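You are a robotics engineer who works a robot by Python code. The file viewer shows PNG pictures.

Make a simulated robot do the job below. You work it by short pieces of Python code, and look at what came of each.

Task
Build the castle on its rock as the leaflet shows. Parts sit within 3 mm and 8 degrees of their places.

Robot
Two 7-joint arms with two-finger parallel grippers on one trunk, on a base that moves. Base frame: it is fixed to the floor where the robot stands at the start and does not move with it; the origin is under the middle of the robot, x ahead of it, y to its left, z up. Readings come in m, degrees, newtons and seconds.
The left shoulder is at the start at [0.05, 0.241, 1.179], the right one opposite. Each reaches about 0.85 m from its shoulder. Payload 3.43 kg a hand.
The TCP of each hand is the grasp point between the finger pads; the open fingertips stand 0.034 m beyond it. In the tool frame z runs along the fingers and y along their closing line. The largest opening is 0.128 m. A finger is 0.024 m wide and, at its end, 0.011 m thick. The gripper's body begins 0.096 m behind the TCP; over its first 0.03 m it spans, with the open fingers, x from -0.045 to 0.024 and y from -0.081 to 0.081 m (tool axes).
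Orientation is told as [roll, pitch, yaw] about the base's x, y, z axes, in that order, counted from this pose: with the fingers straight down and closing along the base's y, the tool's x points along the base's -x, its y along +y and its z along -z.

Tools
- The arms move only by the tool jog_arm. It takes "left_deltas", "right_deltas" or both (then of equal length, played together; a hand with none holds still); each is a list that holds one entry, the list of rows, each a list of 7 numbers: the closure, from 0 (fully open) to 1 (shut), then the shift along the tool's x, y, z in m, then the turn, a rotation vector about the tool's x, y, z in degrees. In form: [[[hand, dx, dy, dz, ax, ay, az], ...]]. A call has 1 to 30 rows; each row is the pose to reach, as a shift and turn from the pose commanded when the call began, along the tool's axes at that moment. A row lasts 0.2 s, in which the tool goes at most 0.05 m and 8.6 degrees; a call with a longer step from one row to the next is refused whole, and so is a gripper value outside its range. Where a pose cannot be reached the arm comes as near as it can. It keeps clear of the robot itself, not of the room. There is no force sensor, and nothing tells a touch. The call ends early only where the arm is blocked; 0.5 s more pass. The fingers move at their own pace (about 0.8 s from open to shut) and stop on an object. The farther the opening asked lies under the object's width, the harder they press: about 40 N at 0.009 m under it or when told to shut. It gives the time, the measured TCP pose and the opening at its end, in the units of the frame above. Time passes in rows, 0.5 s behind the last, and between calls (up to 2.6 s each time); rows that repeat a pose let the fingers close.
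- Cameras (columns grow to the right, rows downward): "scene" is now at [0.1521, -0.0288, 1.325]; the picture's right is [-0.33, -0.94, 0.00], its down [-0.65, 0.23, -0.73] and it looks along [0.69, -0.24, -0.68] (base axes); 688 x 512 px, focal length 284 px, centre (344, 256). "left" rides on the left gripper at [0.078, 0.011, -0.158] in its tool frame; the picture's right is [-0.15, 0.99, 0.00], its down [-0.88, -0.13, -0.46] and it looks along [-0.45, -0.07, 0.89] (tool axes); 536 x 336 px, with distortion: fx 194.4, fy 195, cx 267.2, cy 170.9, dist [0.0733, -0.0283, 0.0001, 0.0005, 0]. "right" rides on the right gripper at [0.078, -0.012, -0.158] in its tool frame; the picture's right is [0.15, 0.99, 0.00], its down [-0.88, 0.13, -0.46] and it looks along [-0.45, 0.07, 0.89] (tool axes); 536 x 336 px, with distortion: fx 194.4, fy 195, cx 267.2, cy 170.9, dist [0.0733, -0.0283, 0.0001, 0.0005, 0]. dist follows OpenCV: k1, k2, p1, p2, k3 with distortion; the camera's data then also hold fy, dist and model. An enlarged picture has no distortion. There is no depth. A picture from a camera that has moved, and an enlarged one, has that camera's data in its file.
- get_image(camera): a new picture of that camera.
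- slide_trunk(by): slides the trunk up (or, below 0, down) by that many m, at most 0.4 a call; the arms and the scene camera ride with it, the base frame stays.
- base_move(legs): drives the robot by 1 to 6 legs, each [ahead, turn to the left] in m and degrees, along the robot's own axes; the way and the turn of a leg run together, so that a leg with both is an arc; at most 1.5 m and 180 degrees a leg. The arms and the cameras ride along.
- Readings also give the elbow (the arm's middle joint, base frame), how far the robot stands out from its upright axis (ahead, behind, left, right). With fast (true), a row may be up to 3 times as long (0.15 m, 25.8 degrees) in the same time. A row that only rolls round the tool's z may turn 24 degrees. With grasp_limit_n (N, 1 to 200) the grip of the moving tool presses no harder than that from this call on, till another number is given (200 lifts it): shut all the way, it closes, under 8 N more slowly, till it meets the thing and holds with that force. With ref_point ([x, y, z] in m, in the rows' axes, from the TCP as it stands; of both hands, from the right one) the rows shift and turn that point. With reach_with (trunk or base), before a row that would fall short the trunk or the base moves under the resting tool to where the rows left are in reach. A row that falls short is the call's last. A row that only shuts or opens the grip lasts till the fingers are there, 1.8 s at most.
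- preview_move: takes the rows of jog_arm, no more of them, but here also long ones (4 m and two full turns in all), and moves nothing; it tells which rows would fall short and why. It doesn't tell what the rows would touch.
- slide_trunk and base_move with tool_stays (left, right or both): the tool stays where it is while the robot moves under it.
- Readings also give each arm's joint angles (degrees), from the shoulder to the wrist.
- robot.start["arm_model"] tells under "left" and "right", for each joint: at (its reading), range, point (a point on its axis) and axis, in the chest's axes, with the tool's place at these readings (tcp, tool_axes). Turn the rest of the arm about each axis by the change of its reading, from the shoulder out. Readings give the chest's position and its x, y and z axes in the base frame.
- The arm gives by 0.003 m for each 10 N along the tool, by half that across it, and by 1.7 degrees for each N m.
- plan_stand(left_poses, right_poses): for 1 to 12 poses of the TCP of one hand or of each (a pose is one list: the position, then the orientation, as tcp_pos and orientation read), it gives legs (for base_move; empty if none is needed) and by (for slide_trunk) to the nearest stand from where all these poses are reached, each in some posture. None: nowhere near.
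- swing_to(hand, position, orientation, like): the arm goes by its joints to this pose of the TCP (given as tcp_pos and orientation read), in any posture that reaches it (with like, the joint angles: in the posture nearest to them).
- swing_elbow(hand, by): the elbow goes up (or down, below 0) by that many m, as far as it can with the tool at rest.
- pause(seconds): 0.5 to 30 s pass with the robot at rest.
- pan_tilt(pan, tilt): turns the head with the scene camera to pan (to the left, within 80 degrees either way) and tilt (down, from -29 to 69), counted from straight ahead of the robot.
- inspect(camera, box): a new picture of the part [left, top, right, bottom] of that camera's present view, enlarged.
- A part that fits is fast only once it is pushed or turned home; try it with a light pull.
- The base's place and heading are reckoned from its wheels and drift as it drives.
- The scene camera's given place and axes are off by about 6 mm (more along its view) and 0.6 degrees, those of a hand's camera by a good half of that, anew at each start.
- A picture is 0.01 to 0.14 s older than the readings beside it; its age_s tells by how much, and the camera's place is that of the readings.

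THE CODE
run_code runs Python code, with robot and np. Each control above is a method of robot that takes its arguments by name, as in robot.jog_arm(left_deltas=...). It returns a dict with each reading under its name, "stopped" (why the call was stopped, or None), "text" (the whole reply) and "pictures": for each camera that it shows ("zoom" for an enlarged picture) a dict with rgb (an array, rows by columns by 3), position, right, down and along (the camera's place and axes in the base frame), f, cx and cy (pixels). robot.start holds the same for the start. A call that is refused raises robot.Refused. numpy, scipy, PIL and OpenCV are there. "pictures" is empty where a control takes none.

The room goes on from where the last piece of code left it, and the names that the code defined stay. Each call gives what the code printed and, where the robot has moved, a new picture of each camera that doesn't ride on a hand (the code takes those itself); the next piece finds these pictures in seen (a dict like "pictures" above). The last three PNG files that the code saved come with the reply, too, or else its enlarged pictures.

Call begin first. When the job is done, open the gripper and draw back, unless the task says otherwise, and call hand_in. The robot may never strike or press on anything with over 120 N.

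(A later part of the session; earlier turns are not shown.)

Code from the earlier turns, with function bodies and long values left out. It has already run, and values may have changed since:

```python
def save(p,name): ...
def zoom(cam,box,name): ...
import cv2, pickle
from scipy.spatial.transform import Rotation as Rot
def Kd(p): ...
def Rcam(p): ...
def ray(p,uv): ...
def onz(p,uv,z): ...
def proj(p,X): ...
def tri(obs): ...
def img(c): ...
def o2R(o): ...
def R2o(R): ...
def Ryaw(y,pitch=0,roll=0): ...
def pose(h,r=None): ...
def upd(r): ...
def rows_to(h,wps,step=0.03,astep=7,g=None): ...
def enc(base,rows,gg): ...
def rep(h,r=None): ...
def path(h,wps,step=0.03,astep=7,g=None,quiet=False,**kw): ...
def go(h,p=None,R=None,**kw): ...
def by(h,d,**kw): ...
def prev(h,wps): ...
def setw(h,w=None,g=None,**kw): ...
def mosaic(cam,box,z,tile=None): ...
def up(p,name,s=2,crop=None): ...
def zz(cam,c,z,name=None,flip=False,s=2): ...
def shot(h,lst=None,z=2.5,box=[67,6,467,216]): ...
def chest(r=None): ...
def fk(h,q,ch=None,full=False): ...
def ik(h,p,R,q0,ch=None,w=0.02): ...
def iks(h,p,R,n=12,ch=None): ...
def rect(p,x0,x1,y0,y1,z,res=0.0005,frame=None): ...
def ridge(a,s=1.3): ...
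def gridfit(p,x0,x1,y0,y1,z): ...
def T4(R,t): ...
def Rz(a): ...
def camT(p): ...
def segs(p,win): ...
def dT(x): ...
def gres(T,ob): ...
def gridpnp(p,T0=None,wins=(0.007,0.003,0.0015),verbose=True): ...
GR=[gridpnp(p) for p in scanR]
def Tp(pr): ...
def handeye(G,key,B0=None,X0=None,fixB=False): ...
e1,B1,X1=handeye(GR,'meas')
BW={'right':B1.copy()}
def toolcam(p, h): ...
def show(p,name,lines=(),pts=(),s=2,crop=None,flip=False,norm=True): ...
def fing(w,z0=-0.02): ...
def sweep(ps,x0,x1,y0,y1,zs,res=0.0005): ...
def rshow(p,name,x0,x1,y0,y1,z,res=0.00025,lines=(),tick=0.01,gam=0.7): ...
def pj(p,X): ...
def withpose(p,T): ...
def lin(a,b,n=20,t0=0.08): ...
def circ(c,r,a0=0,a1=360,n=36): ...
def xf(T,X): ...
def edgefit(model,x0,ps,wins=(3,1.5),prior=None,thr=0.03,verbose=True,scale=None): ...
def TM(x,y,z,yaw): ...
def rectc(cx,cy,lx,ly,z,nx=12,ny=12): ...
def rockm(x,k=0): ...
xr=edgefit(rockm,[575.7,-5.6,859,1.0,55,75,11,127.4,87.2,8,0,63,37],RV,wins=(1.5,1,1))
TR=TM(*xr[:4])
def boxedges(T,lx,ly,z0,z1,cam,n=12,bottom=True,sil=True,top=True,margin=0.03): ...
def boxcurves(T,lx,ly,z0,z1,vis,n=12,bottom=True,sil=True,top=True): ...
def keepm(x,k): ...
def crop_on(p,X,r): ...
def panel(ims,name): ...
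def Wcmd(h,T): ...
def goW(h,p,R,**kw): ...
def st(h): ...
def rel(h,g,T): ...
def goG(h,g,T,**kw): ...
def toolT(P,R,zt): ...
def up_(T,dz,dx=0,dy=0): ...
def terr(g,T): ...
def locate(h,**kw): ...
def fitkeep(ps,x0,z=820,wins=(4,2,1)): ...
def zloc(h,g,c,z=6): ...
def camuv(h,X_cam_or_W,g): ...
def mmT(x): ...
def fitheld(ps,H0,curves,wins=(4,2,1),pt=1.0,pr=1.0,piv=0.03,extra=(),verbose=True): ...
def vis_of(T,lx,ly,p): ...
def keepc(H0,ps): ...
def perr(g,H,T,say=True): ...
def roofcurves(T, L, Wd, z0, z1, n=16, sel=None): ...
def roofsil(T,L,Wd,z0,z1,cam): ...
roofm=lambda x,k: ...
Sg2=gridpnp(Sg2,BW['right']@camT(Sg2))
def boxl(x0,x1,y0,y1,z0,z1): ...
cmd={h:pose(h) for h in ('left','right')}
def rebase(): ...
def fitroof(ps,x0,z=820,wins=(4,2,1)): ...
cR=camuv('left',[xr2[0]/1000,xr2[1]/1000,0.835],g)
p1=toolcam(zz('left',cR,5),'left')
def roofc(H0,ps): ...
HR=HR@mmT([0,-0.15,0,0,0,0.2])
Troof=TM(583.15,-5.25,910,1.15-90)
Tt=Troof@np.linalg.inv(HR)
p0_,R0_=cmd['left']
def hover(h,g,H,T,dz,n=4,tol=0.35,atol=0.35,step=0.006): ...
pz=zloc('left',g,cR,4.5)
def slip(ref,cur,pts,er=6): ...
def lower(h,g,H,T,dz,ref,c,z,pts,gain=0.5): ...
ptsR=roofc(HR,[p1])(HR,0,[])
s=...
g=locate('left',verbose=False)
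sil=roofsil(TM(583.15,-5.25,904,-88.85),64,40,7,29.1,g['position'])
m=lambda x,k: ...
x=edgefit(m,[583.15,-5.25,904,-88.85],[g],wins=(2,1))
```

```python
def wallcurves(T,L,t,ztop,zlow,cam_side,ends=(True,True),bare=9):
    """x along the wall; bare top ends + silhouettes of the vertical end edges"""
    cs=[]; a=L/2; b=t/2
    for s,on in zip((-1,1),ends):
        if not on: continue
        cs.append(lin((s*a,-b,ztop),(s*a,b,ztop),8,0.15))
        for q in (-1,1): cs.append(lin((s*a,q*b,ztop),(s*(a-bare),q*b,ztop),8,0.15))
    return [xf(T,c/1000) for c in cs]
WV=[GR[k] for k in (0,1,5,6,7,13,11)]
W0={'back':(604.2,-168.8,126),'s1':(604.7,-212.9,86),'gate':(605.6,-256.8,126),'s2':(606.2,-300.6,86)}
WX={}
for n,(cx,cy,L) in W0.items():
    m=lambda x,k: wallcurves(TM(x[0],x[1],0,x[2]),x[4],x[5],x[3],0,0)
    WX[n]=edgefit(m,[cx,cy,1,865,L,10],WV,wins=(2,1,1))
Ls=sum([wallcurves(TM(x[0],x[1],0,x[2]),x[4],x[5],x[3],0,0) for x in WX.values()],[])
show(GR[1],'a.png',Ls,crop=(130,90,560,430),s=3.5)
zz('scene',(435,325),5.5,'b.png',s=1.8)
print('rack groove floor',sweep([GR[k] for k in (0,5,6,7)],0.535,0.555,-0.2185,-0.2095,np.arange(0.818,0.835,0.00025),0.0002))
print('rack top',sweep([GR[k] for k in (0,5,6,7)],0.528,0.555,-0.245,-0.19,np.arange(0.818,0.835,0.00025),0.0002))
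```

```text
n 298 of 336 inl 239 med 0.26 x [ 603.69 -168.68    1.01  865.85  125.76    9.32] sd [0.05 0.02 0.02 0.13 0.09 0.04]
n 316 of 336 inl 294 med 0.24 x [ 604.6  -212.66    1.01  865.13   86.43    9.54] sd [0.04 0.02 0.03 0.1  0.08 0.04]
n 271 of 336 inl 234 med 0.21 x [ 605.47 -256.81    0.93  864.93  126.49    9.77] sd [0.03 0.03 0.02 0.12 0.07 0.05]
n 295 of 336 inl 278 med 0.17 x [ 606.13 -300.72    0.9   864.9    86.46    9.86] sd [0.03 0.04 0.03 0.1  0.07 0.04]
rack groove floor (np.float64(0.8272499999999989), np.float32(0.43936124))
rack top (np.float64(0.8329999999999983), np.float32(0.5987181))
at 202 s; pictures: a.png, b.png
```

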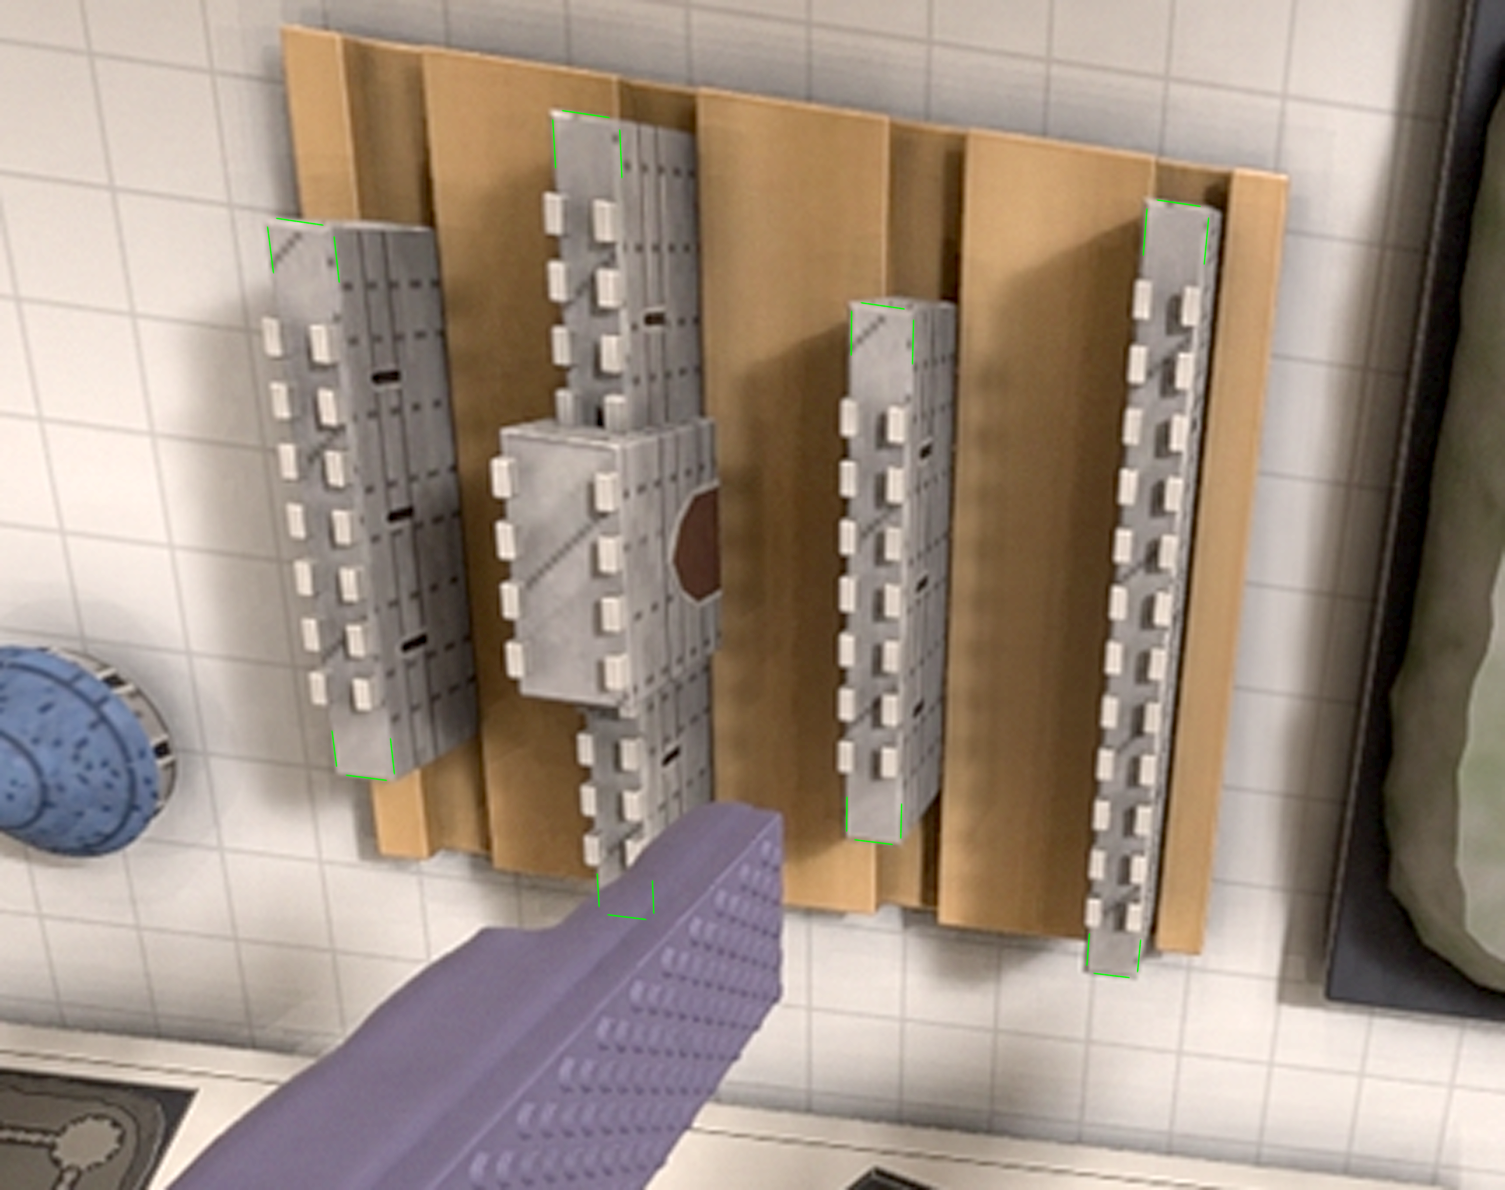

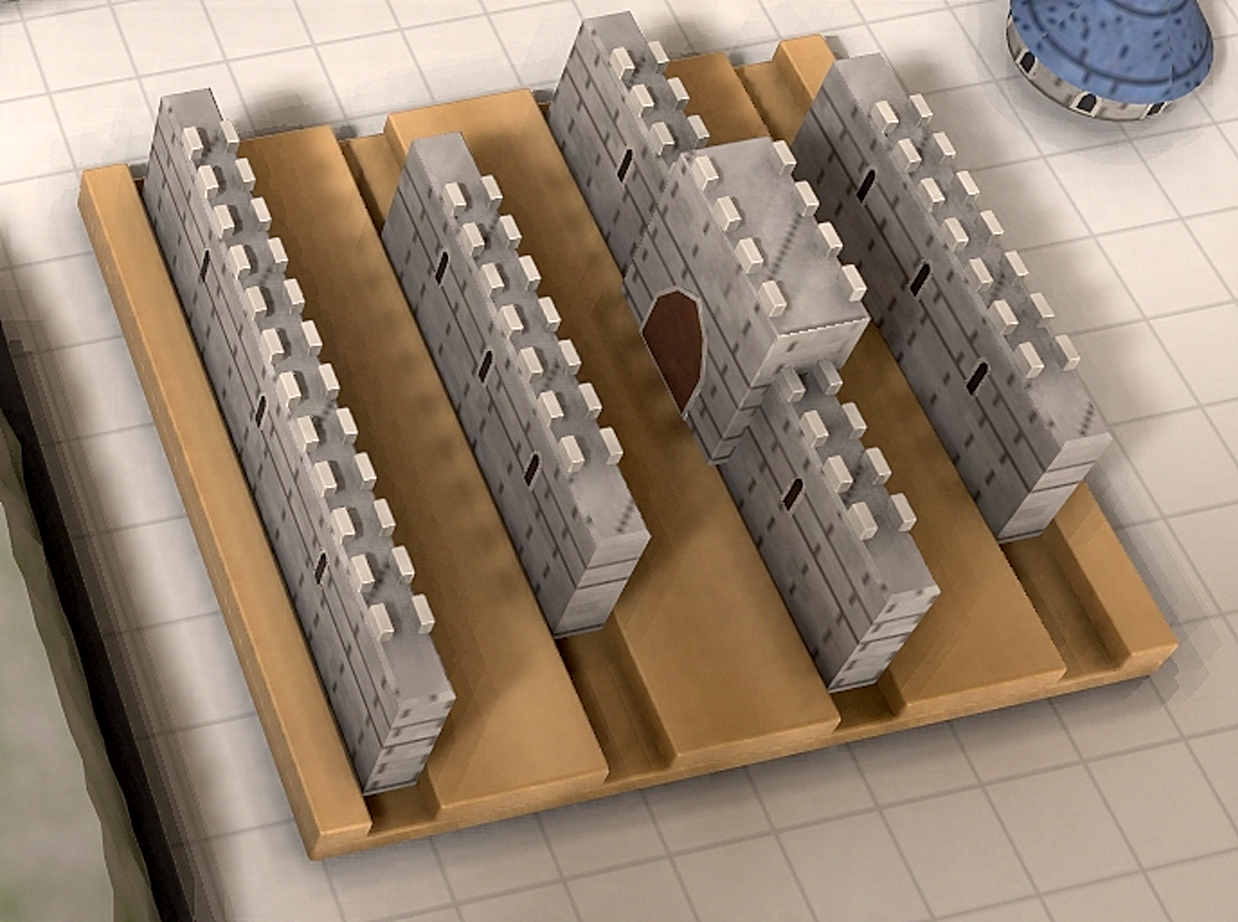

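```python
HW=42.
def fitwall(ps,x0,L,wins=(4,2,1),ends=(True,True),ztop=865.,bare=9):
    m=lambda x,k: wallcurves(TM(x[0],x[1],0,x[2]),L,9.9,ztop,0,0,ends=ends,bare=bare)
    x0=np.array(x0,float)
    return edgefit(m,x0,ps,wins=wins,prior=lambda x:np.array([(x[2]-x0[2])*1.0])),m
def wall_hover(n,L,w=0.025,ztip=0.852):
    x=WX[n]; Tg=toolT([x[0]/1000,x[1]/1000,ztip],Ryaw(1.0),0.034)
    goW('right',up_(Tg,0.11)[:3,3],Tg[:3,:3]); setw('right',w)
    goW('right',up_(Tg,0.045)[:3,3],Tg[:3,:3],step=0.015); st('right')
    g=locate('right'); terr(g,up_(Tg,0.045)); xw,m=fitwall([g],x[:3],L); show(g,'a.png',m(xw,0),s=1.5)
    return g,Tg,xw
g,Tg,xw=wall_hover('back',126.3)
```

```text
right t=204.9 pos=[ 0.6037 -0.1702  1.    ] ori=[-0.1, -0.2, 1.0] w=0.0558 err_mm=[ 1.8 -0.1  1.9] aerr=[-0.1 -0.2  0.1] stop=None
right t=207.1 pos=[ 0.6037 -0.1701  0.9999] ori=[-0.1, -0.2, 1.0] w=0.0246 err_mm=[1.8 0.  1.8] aerr=[-0.1 -0.2  0.1] stop=None
right t=208.5 pos=[ 0.6029 -0.1699  0.9333] ori=[-0.1, -0.2, 1.0] w=0.0246 err_mm=[1.  0.2 0.2] aerr=[-0.1 -0.2  0.1] stop=None
q [104.6, 43.2, -109.0, 118.7, -84.9, 77.3, -108.3] elbow [0.496, -0.4446, 1.2333] out [0.446, 0.28, 0.532, 0.506]
n=189 inl=188 rms=0.053 shift=[ 0.3 -0.2  0.1] rot=[-0.02  0.21  0.03] sd=[0.02 0.05 0.01]
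tool W [ 604.2145 -168.6957  931.3306] [-0.1186  0.0064  1.1307]
tool err mm [ 0.52 -0.02  0.33] deg [-0.12  0.    0.13]
n 44 of 48 inl 39 med 0.15 x [ 603.8  -169.64    1.45] sd [0.07 0.04 0.04]
at 209 s; pictures: scene, a.png
```

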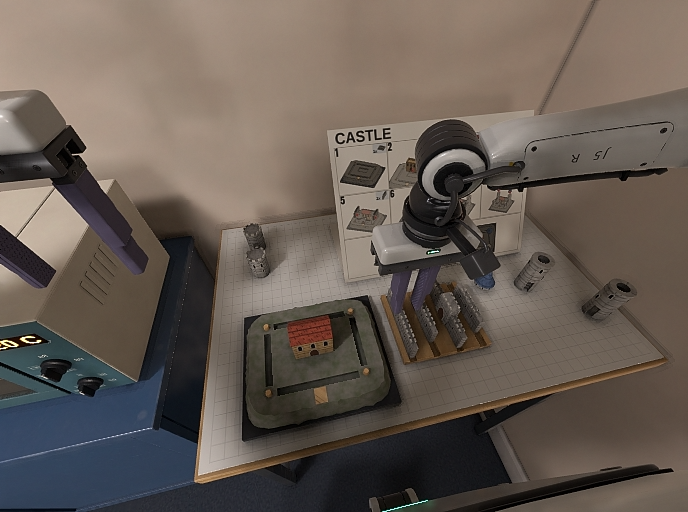

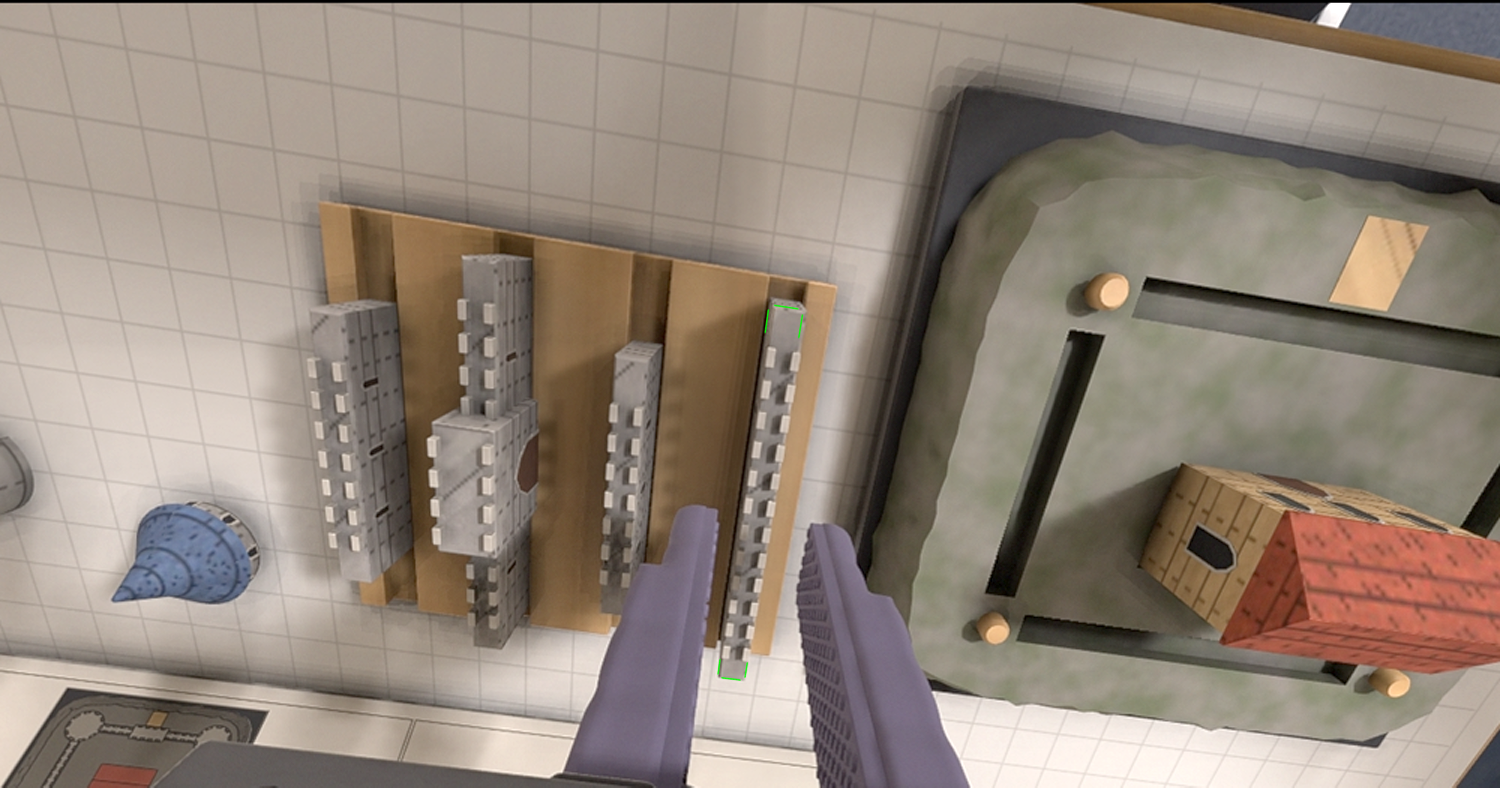

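```python
def wall_grip(n,L,g,Tg,force=15):
    x=WX[n]
    goG('right',g,Tg,step=0.01)
    g=locate('right',verbose=False); e,a=terr(g,Tg)
    xw,m=fitwall([g],x[:3],L,wins=(1.5,1))
    if abs(e[1])>0.45:
        by('right',(0,-e[1]*0.0008,0),quiet=True); g=locate('right',verbose=False); terr(g,Tg)
    return g,xw,m
g,xw,m=wall_grip('back',126.3,g,Tg)
show(g,'c.png',m(xw,0),s=1.2)
assert np.abs(xw[:2]-WX['back'][:2]).max()<1.2
setw('right',g=1.0,grasp_limit_n=15)
g=locate('right',verbose=False); terr(g,Tg)
Tw=TM(xw[0],xw[1],865-HW,xw[2])
cN=camuv('right',xf(Tw,[-0.055,0,HW/1000]),g); cF=camuv('right',xf(Tw,[0.05,0,HW/1000]),g); print(cN,cF)
pn=zloc('right',g,cN,6); pf=zloc('right',g,cF,6)
show(pn,'a.png',m(xw,0),s=2); show(pf,'b.png',m(xw,0),s=2)
```

```text
right t=210.4 pos=[ 0.6018 -0.169   0.8883] ori=[-0.1, -0.2, 1.0] w=0.0246 err_mm=[0.4 1.  0.5] aerr=[-0.2 -0.2  0.2] stop=None
tool err mm [-0.36  0.17  0.64] deg [-0.11  0.02  0.14]
n 41 of 48 inl 38 med 0.15 x [ 604.03 -169.03    0.89] sd [0.06 0.03 0.03]
right t=212.4 pos=[ 0.6016 -0.169   0.8885] ori=[-0.1, -0.2, 1.0] w=0.0094 err_mm=[0.2 1.  0.7] aerr=[-0.2 -0.2  0.2] stop=None
tool err mm [-0.35  0.2   0.71] deg [-0.09  0.    0.15]
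[277.8088 101.9438] [261.7891 198.7813]
at 213 s; pictures: scene, c.png, a.png, b.png
```

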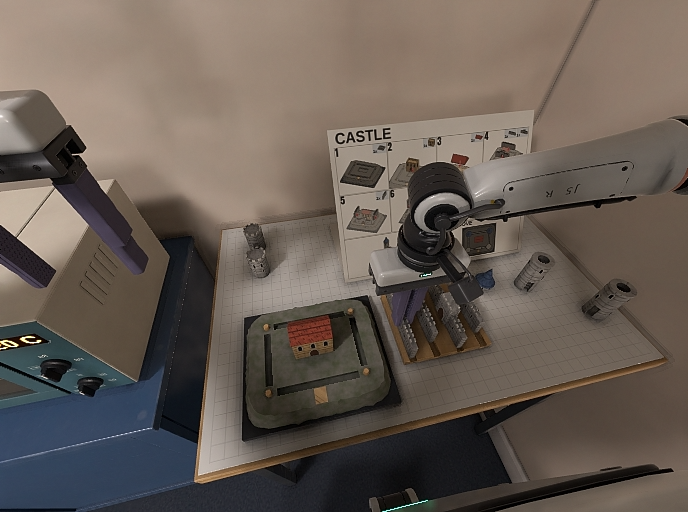

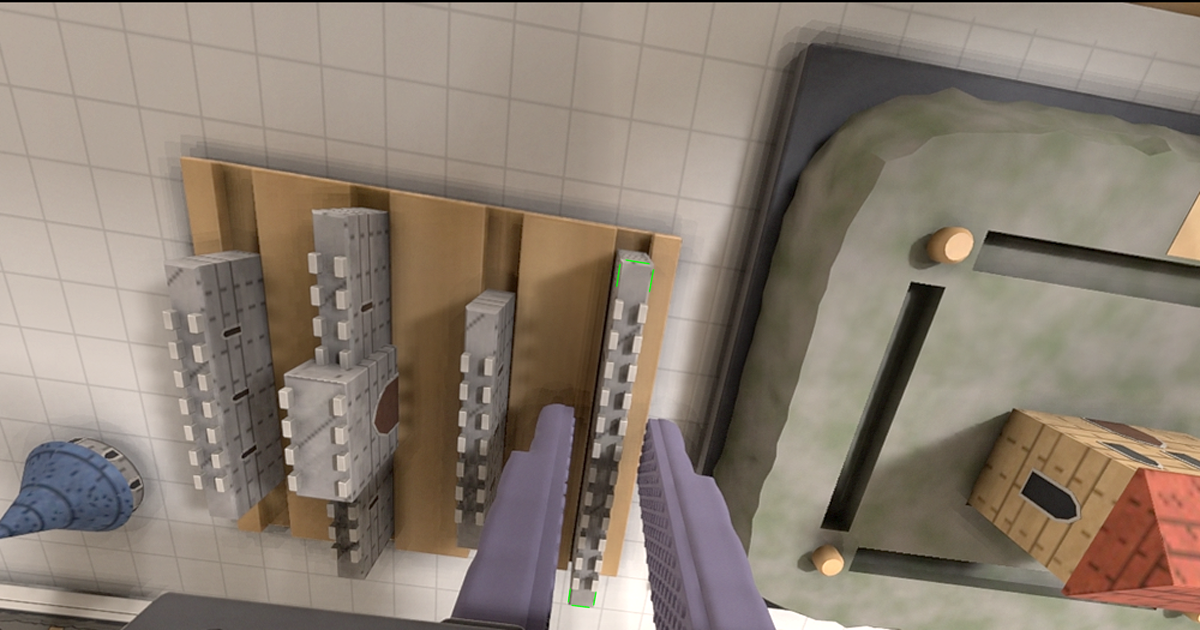

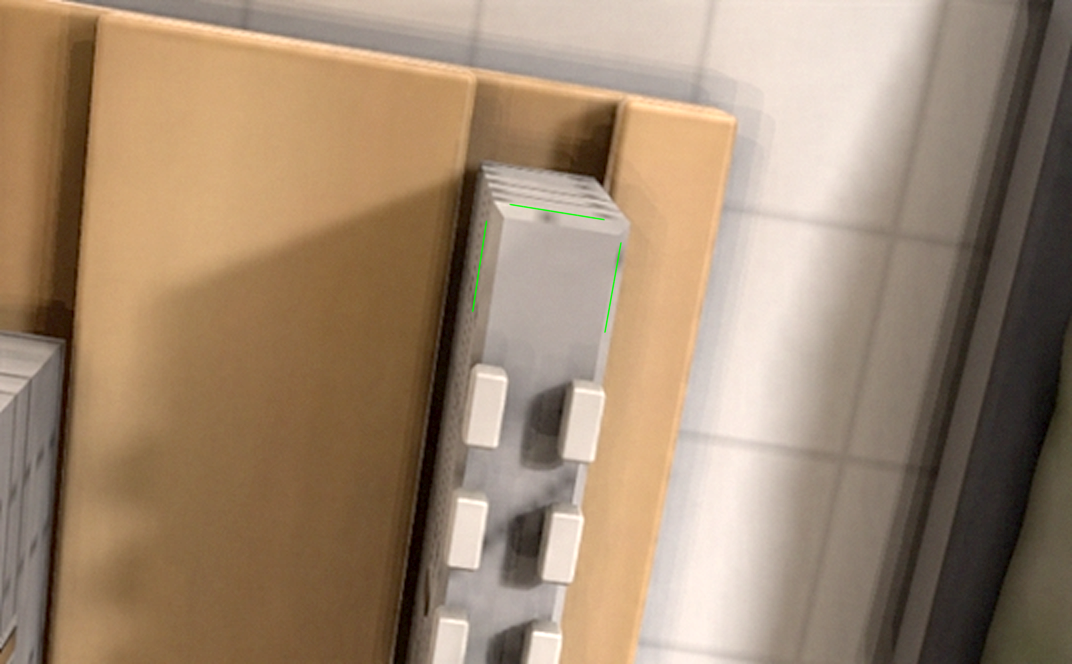

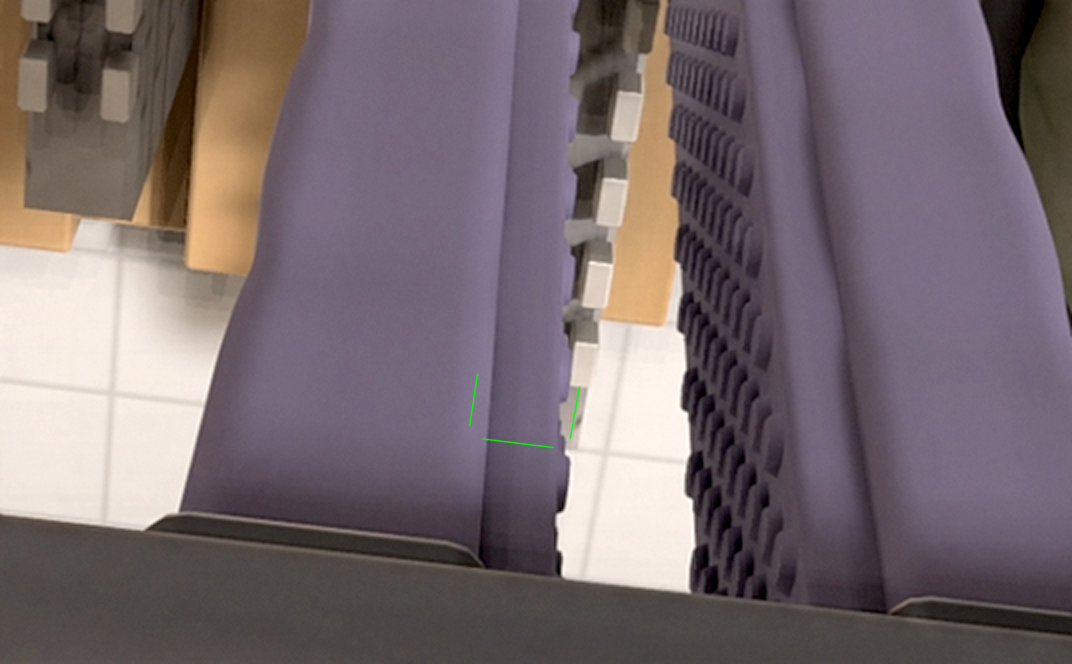

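```python
def wall_H(g,xw,y0=0.0):
    H=np.linalg.inv(g['tool'])@TM(xw[0],xw[1],865-HW,xw[2]); print('raw H',H[:3,3]*1000,R2o(H[:3,:3].T))
    o=R2o(H[:3,:3].T); Hn=T4(o2R([0,o[1],0]).T,H[:3,3].copy()); Hn[1,3]=y0; return Hn
def wallbox(T,L,h=None,t=10): return [xf(T,c/1000) for c in boxl(-L/2,L/2,-t/2,t/2,0,h or HW)]
Hb=wall_H(g,xw,-0.0001)
refN=toolcam(pn,'right'); ptsW=[xf(Hb,np.array([[x,y,z] for x in(-63,-25) for y in (-5,5) for z in (HW,)])/1000)]
by('right',(0,0,0.02),step=0.005); slip(refN,zz('right',cN,6),ptsW,er=1)
by('right',(0,0,0.11),step=0.025)
Tb=TR@TM(55,0,0,-90); Tt=Tb@np.linalg.inv(Hb); print(Tt[:3,3],R2o(Tt[:3,:3]))
goW('right',up_(Tt,0.10)[:3,3],Tt[:3,:3]); st('right')
goW('right',up_(Tt,0.075)[:3,3],Tt[:3,:3],step=0.012)
g=locate('right'); perr(g,Hb,Tb); pn2=zloc('right',g,cN,6); slip(refN,pn2,ptsW,er=1)
def sceneloc():
    m=mosaic('scene',[190,230,660,490],2.5); return gridpnp(m,BW['right']@camT(m)@SCX,wins=(0.007,0.003,0.0015))
SCX=np.linalg.inv(B1@Sg2['T0'])@camT(Sg2)
SL=sceneloc()
def szoom(X,z=6):
    s0=img('scene'); u=proj(withpose(s0,camT(SL)),X)[0]; return withpose(zz('scene',u,z),camT(SL))
ps=szoom(xf(g['tool']@Hb,[0,0,0.02]),5); show(ps,'a.png',wallbox(g['tool']@Hb,126.3),s=2.2)
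show(pn2,'b.png',wallbox(g['tool']@Hb,126.3),s=2)
```

```text
raw H [-0.679  -0.4748 63.7139] [-0.0867  0.0059  0.2533]
right t=214.2 pos=[ 0.6016 -0.1713  0.9091] ori=[-0.1, -0.3, 1.0] w=0.0094 err_mm=[ 0.2 -1.3  1.3] aerr=[-0.2 -0.3  0.2] stop=None
slip: cc 0.98 mean [-0.01  0.01] max 0.04 mm
right t=215.7 pos=[ 0.6019 -0.1724  1.0188] ori=[-0.1, -0.3, 1.0] w=0.0094 err_mm=[ 0.5 -2.4  1. ] aerr=[-0.2 -0.3  0.2] stop=None
[ 0.6307 -0.0041  0.9237] [ -0.       0.0059 -88.9993]
right t=218.7 pos=[ 0.6298 -0.0066  1.0266] ori=[-0.1, -0.1, -89.0] w=0.0094 err_mm=[ 0.6 -0.9  0.7] aerr=[-0.1  0.1  0.1] stop=None
q [116.8, 11.6, -106.7, 95.1, -64.3, 78.1, -14.7] elbow [0.541, -0.2879, 1.3162] out [0.477, 0.28, 0.532, 0.344]
right t=219.6 pos=[ 0.6288 -0.0062  0.9999] ori=[-0.1, -0.1, -88.9] w=0.0094 err_mm=[-0.4 -0.5 -1. ] aerr=[-0.1  0.1  0.2] stop=None
n=308 inl=297 rms=0.041 shift=[0.4 0.3 0.2] rot=[-0.14  0.03 -0.02] sd=[0.02 0.04 0.01]
tool W [630.6285  -4.6543 998.4035] [  0.0683  -0.0438 -88.723 ]
part err mm [ 0.56 -0.03 74.66] deg [ 0.07 -0.05  0.28]
slip: cc 0.41 mean [-0.02  0.04] max 0.26 mm
n=529 inl=515 rms=0.057 shift=[-0.  0.  0.] rot=[ 0.01 -0.   -0.02] sd=[0.04 0.05 0.02]
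at 220 s; pictures: scene, a.png, b.png
```

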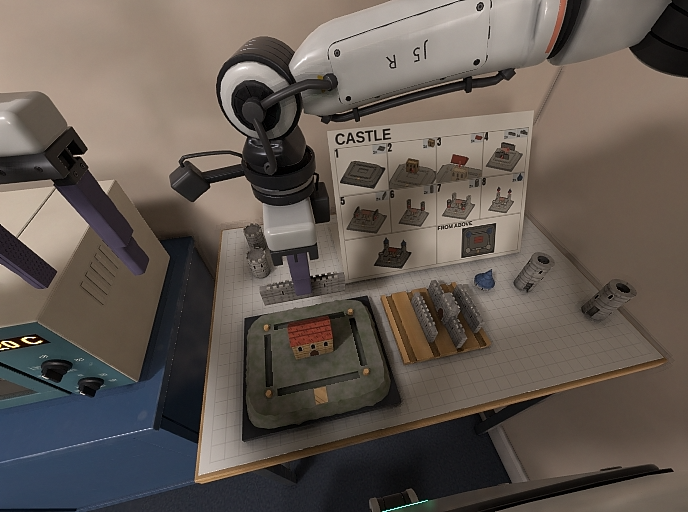

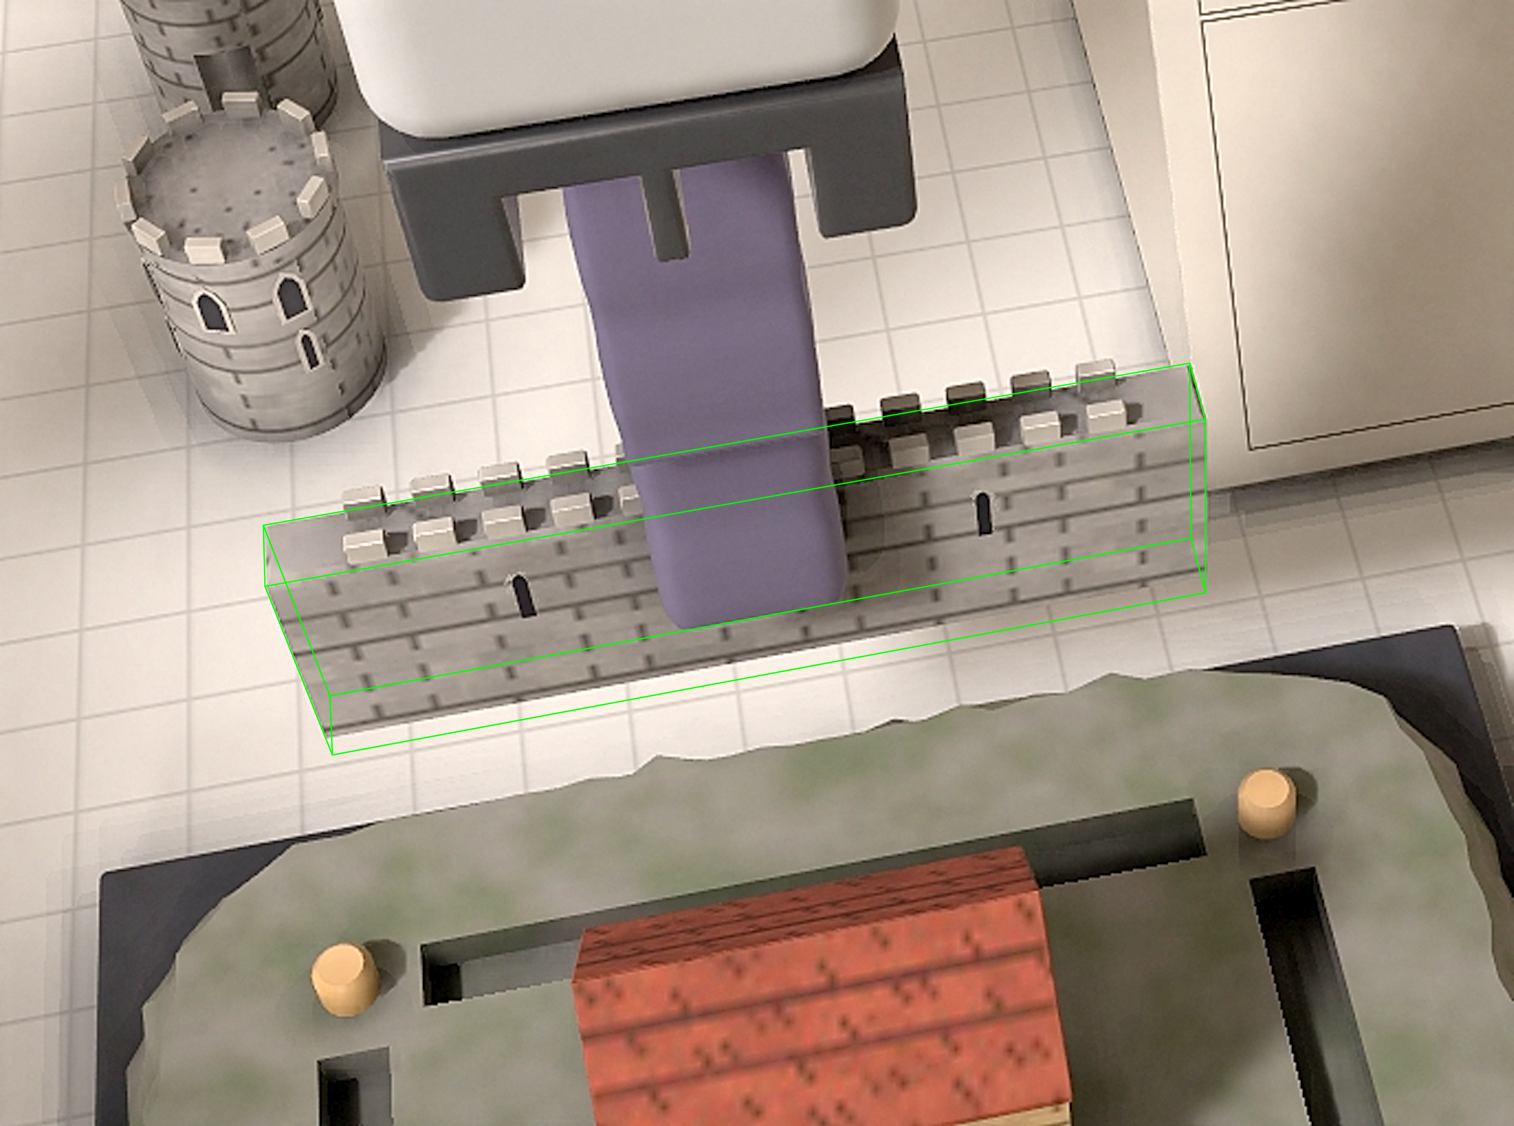

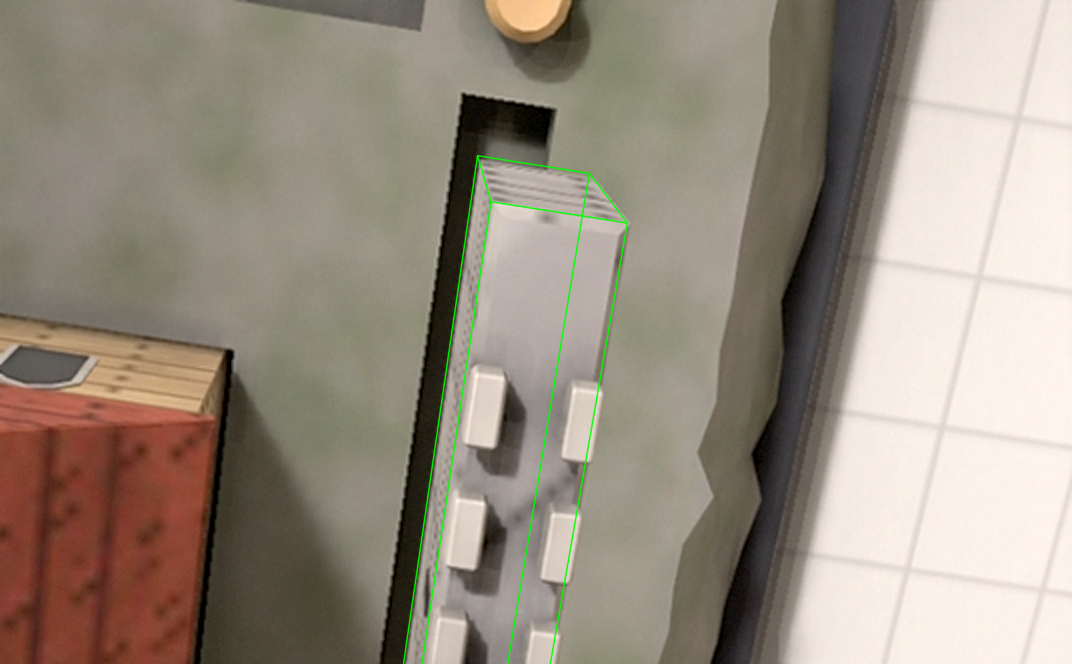

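```python
print('slot floor',sweep([GR[k] for k in (1,2,3,4,8,9)],0.627,0.6345,-0.04,0.04,np.arange(0.845,0.859,0.00025),0.0002))
goG('right',g,up_(Tb,0.012)@np.linalg.inv(Hb),step=0.012); g=locate('right',verbose=False); perr(g,Hb,Tb)
g=hover('right',g,Hb,Tb,0.0)
pn2=zloc('right',g,cN,6); show(pn2,'b.png',wallbox(g['tool']@Hb,126.3)+rockm(xr),s=2)
ps=szoom(xf(g['tool']@Hb,[0,0,0.02]),5); show(ps,'a.png',s=2)
```

```text
slot floor (np.float64(0.853999999999999), np.float32(0.80501646))
right t=221.7 pos=[ 0.6298 -0.0051  0.9383] ori=[0.0, 0.0, -89.3] w=0.0094 err_mm=[ 0.6 -0.   0.1] aerr=[-0.1 -0.1  0.1] stop=None
part err mm [-0.03  0.1  12.53] deg [ 0.05 -0.04 -0.2 ]
part err mm [ 0.21  0.68 -0.56] deg [ 0.04 -0.04 -0.21]
part err mm [1.25 0.57 0.3 ] deg [ 0.05 -0.04 -0.22]
part err mm [ 0.03 -0.2   0.04] deg [ 0.04 -0.04  0.29]
at 226 s; pictures: scene, b.png, a.png
```

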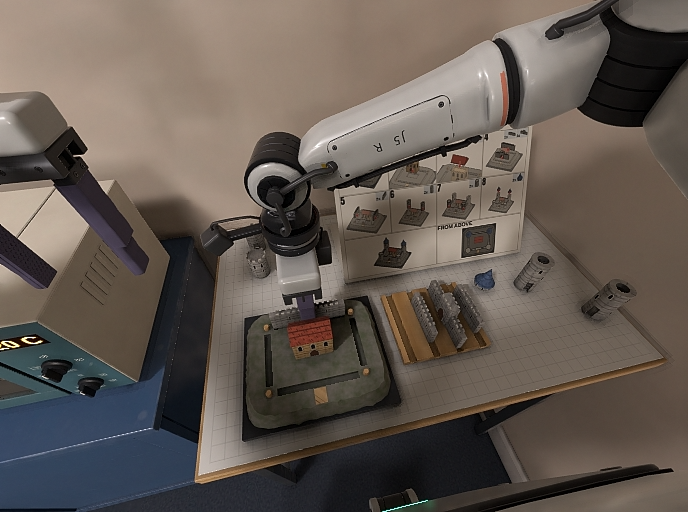

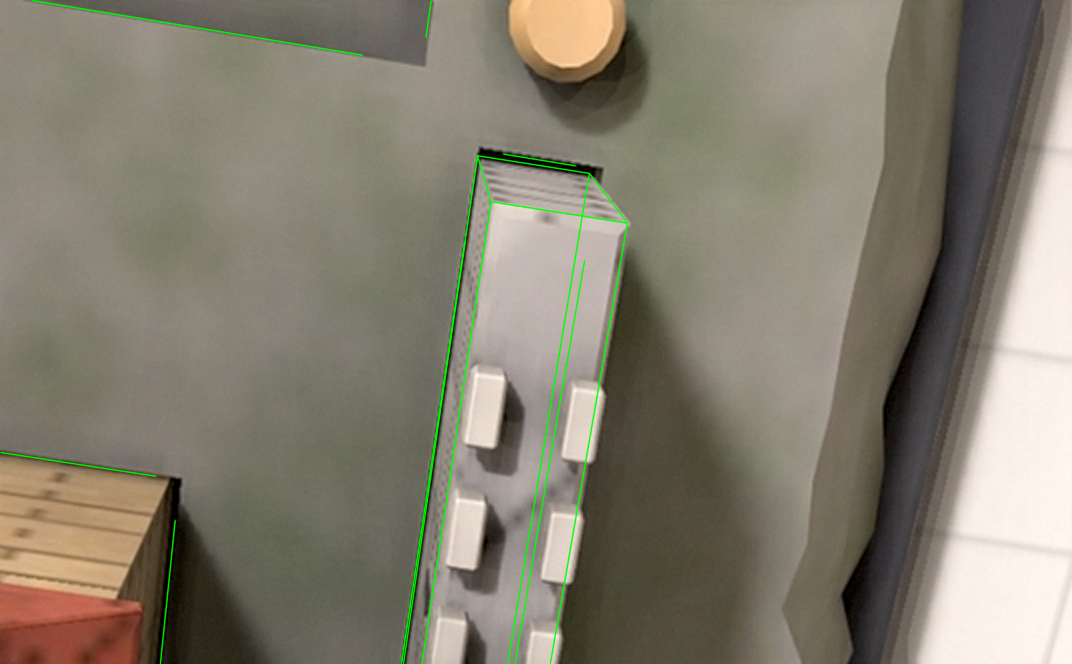

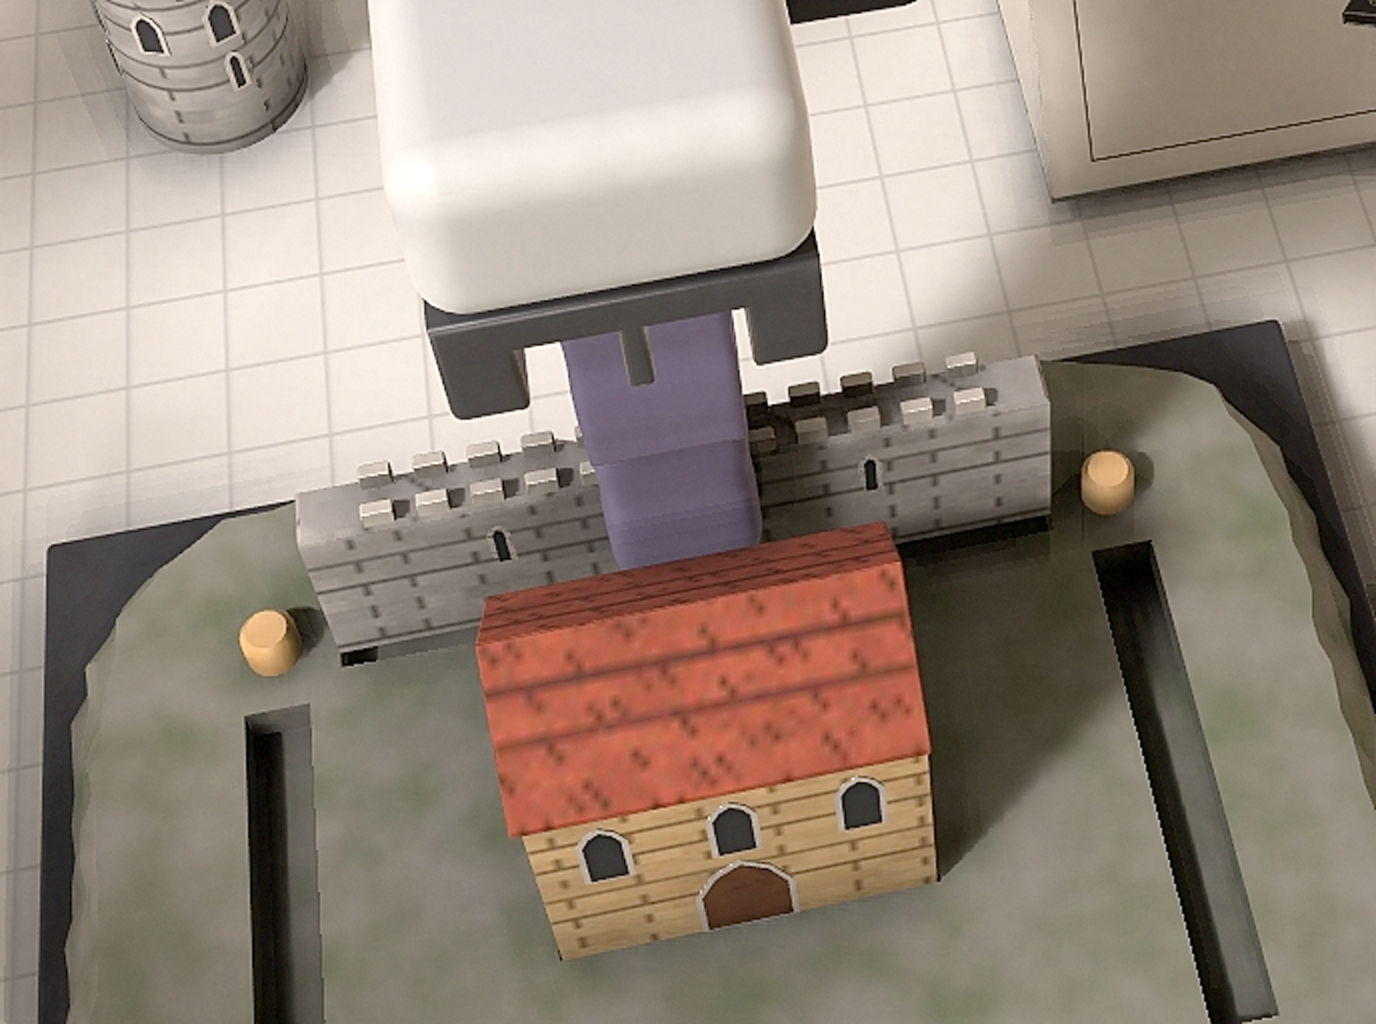

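```python
ref=toolcam(pn2,'right')
for dz in (-0.005,-0.0075,-0.0095):
    g,s=lower('right',g,Hb,Tb,dz,ref,cN,6,ptsW,gain=0.4)
    e,a=perr(g,Hb,Tb,False)
    if s>0.6 or e[2]>dz*1000+1.0: break
ps=szoom(xf(g['tool']@Hb,[0,0,0.02]),5); show(ps,'a.png',s=2)
```

```text
part err mm [ 0.31 -0.15 -4.64] deg [ 0.03 -0.05  0.29]
slip: cc 1.00 mean [-0.  0.] max 0.01 mm
part err mm [-0.57 -0.01 -7.59] deg [ 0.03 -0.05  0.28]
slip: cc 1.00 mean [-0. -0.] max 0.01 mm
part err mm [ 0.43 -0.26 -8.85] deg [ 0.03 -0.04  0.28]
slip: cc 1.00 mean [-0. -0.] max 0.01 mm
at 230 s; pictures: scene, a.png
```

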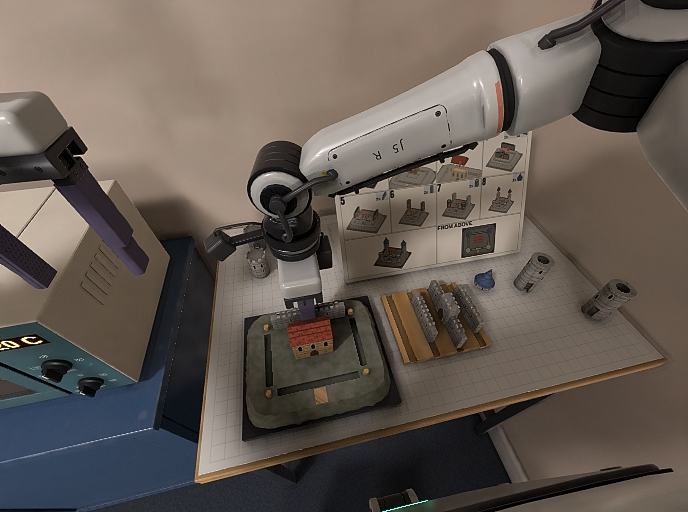

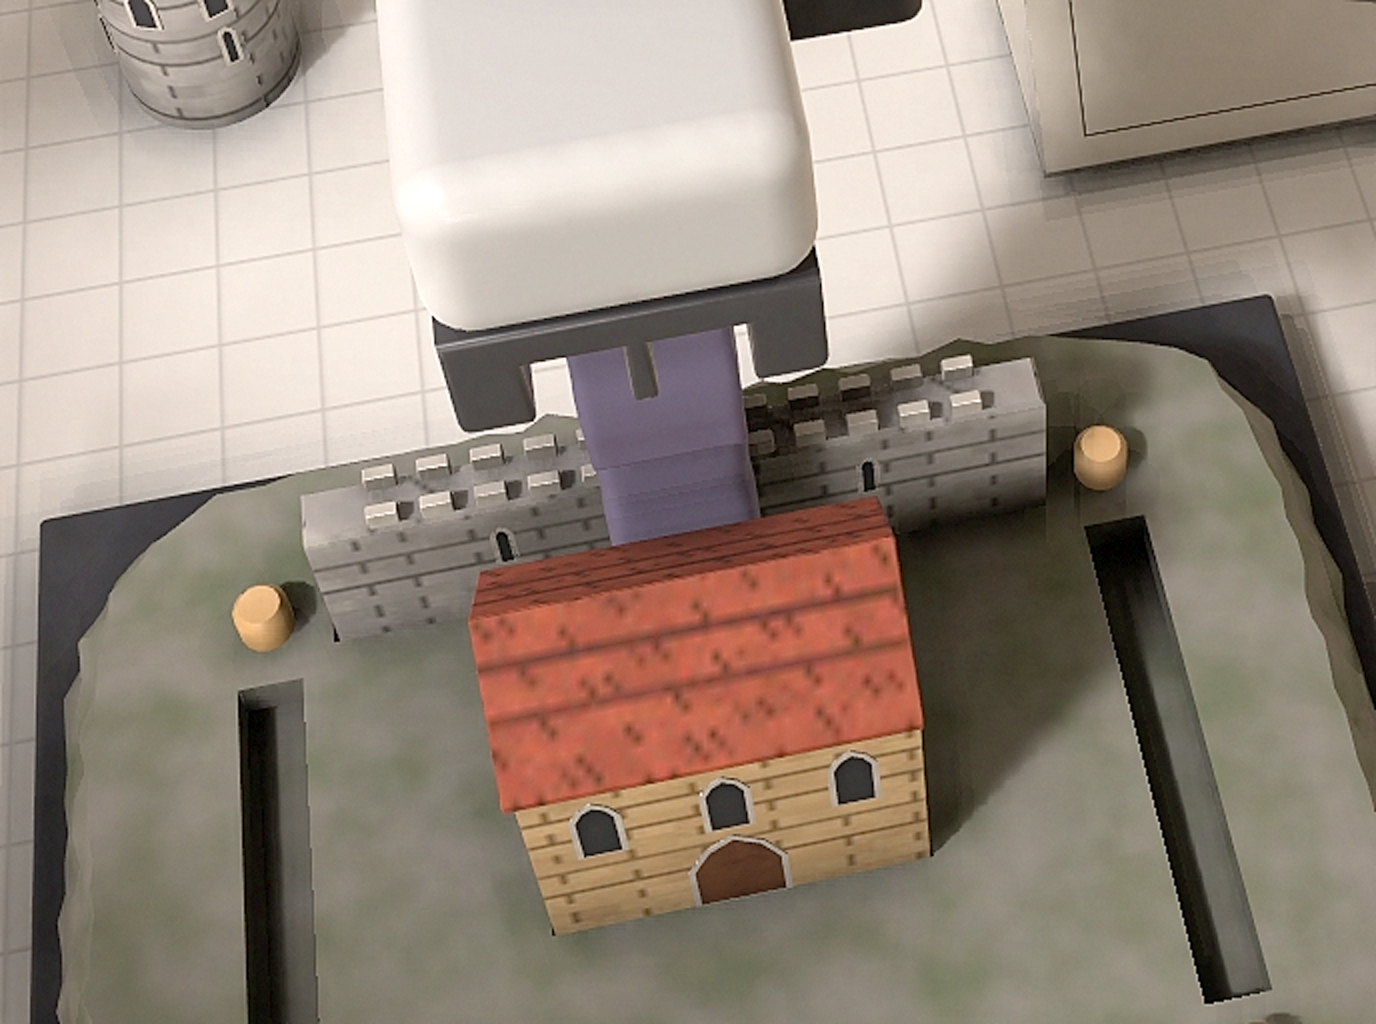

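```python
def seat(h,g,H,T,ref,c,z,pts,nmax=3,d=0.0015):
    e0,_=perr(g,H,T,False)
    for i in range(nmax):
        by(h,(0,0,-d),quiet=True); g=locate(h,verbose=False); e,a=perr(g,H,T); s=slip(ref,zz(h,c,z),pts)
        if e0[2]-e[2]<0.4 or s>0.5: break
        e0=e
    return g
g=seat('right',g,Hb,Tb,ref,cN,6,ptsW)
```

```text
part err mm [  0.43  -0.19 -10.74] deg [ 0.03 -0.04  0.28]
slip: cc 1.00 mean [-0. -0.] max 0.02 mm
part err mm [  0.36  -0.12 -11.04] deg [ 0.07 -0.04  0.28]
slip: cc 1.00 mean [-0.01  0.  ] max 0.02 mm
at 232 s; pictures: scene, 666_zoom.png, 667_zoom.png, 668_zoom.png
```

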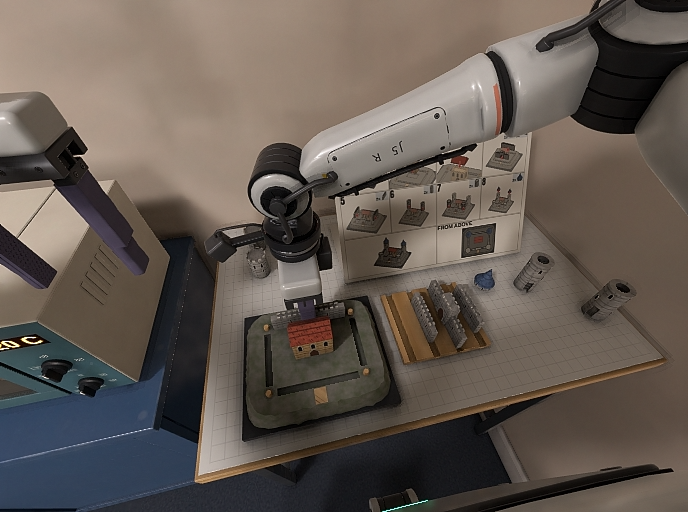

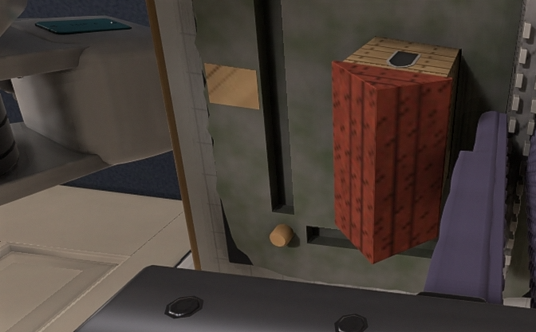

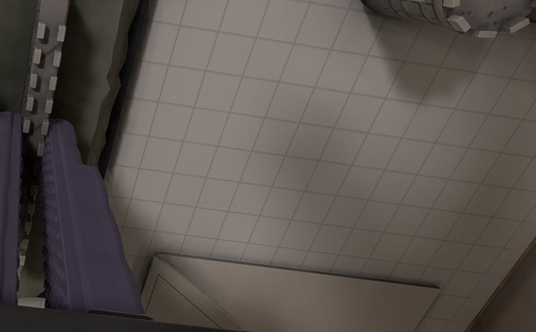

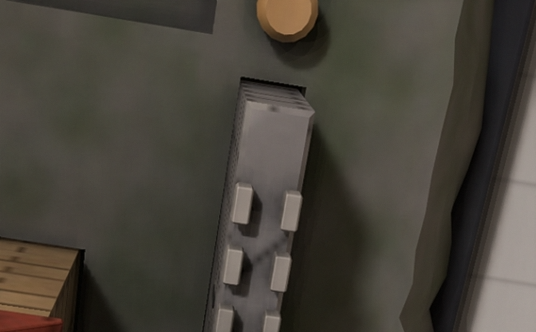

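```python
by('right',(0,0,-0.001),quiet=True); g=locate('right',verbose=False); perr(g,Hb,Tb)
by('right',(0,0,0.0015),quiet=True)
setw('right',0.0155)
by('right',(0,0,0.025),step=0.005)
by('right',(0,0,0.06),step=0.02)
g=locate('right',verbose=False)
show(g,'a.png',wallbox(TR@TM(55,0,0,-90),126.3,31)+roofcurves(TM(583.3,-4.67,905,-88.85),64,40,7,29.1),s=1.5)
```

```text
part err mm [  0.32  -0.11 -11.04] deg [ 0.08 -0.05  0.27]
right t=233.7 pos=[ 0.6295 -0.0058  0.9147] ori=[0.0, 0.0, -88.8] w=0.0152 err_mm=[ 0.7 -1.   1.1] aerr=[-0.1 -0.2  0.2] stop=None
right t=235.0 pos=[ 0.6282 -0.0044  0.9399] ori=[0.1, 0.0, -88.8] w=0.0152 err_mm=[-0.6  0.4  1.3] aerr=[-0.1 -0.3  0.2] stop=None
right t=236.2 pos=[ 0.63   -0.0044  0.9984] ori=[0.1, 0.0, -88.9] w=0.0152 err_mm=[ 1.2  0.4 -0.2] aerr=[-0.1 -0.3  0.1] stop=None
at 237 s; pictures: scene, a.png
```

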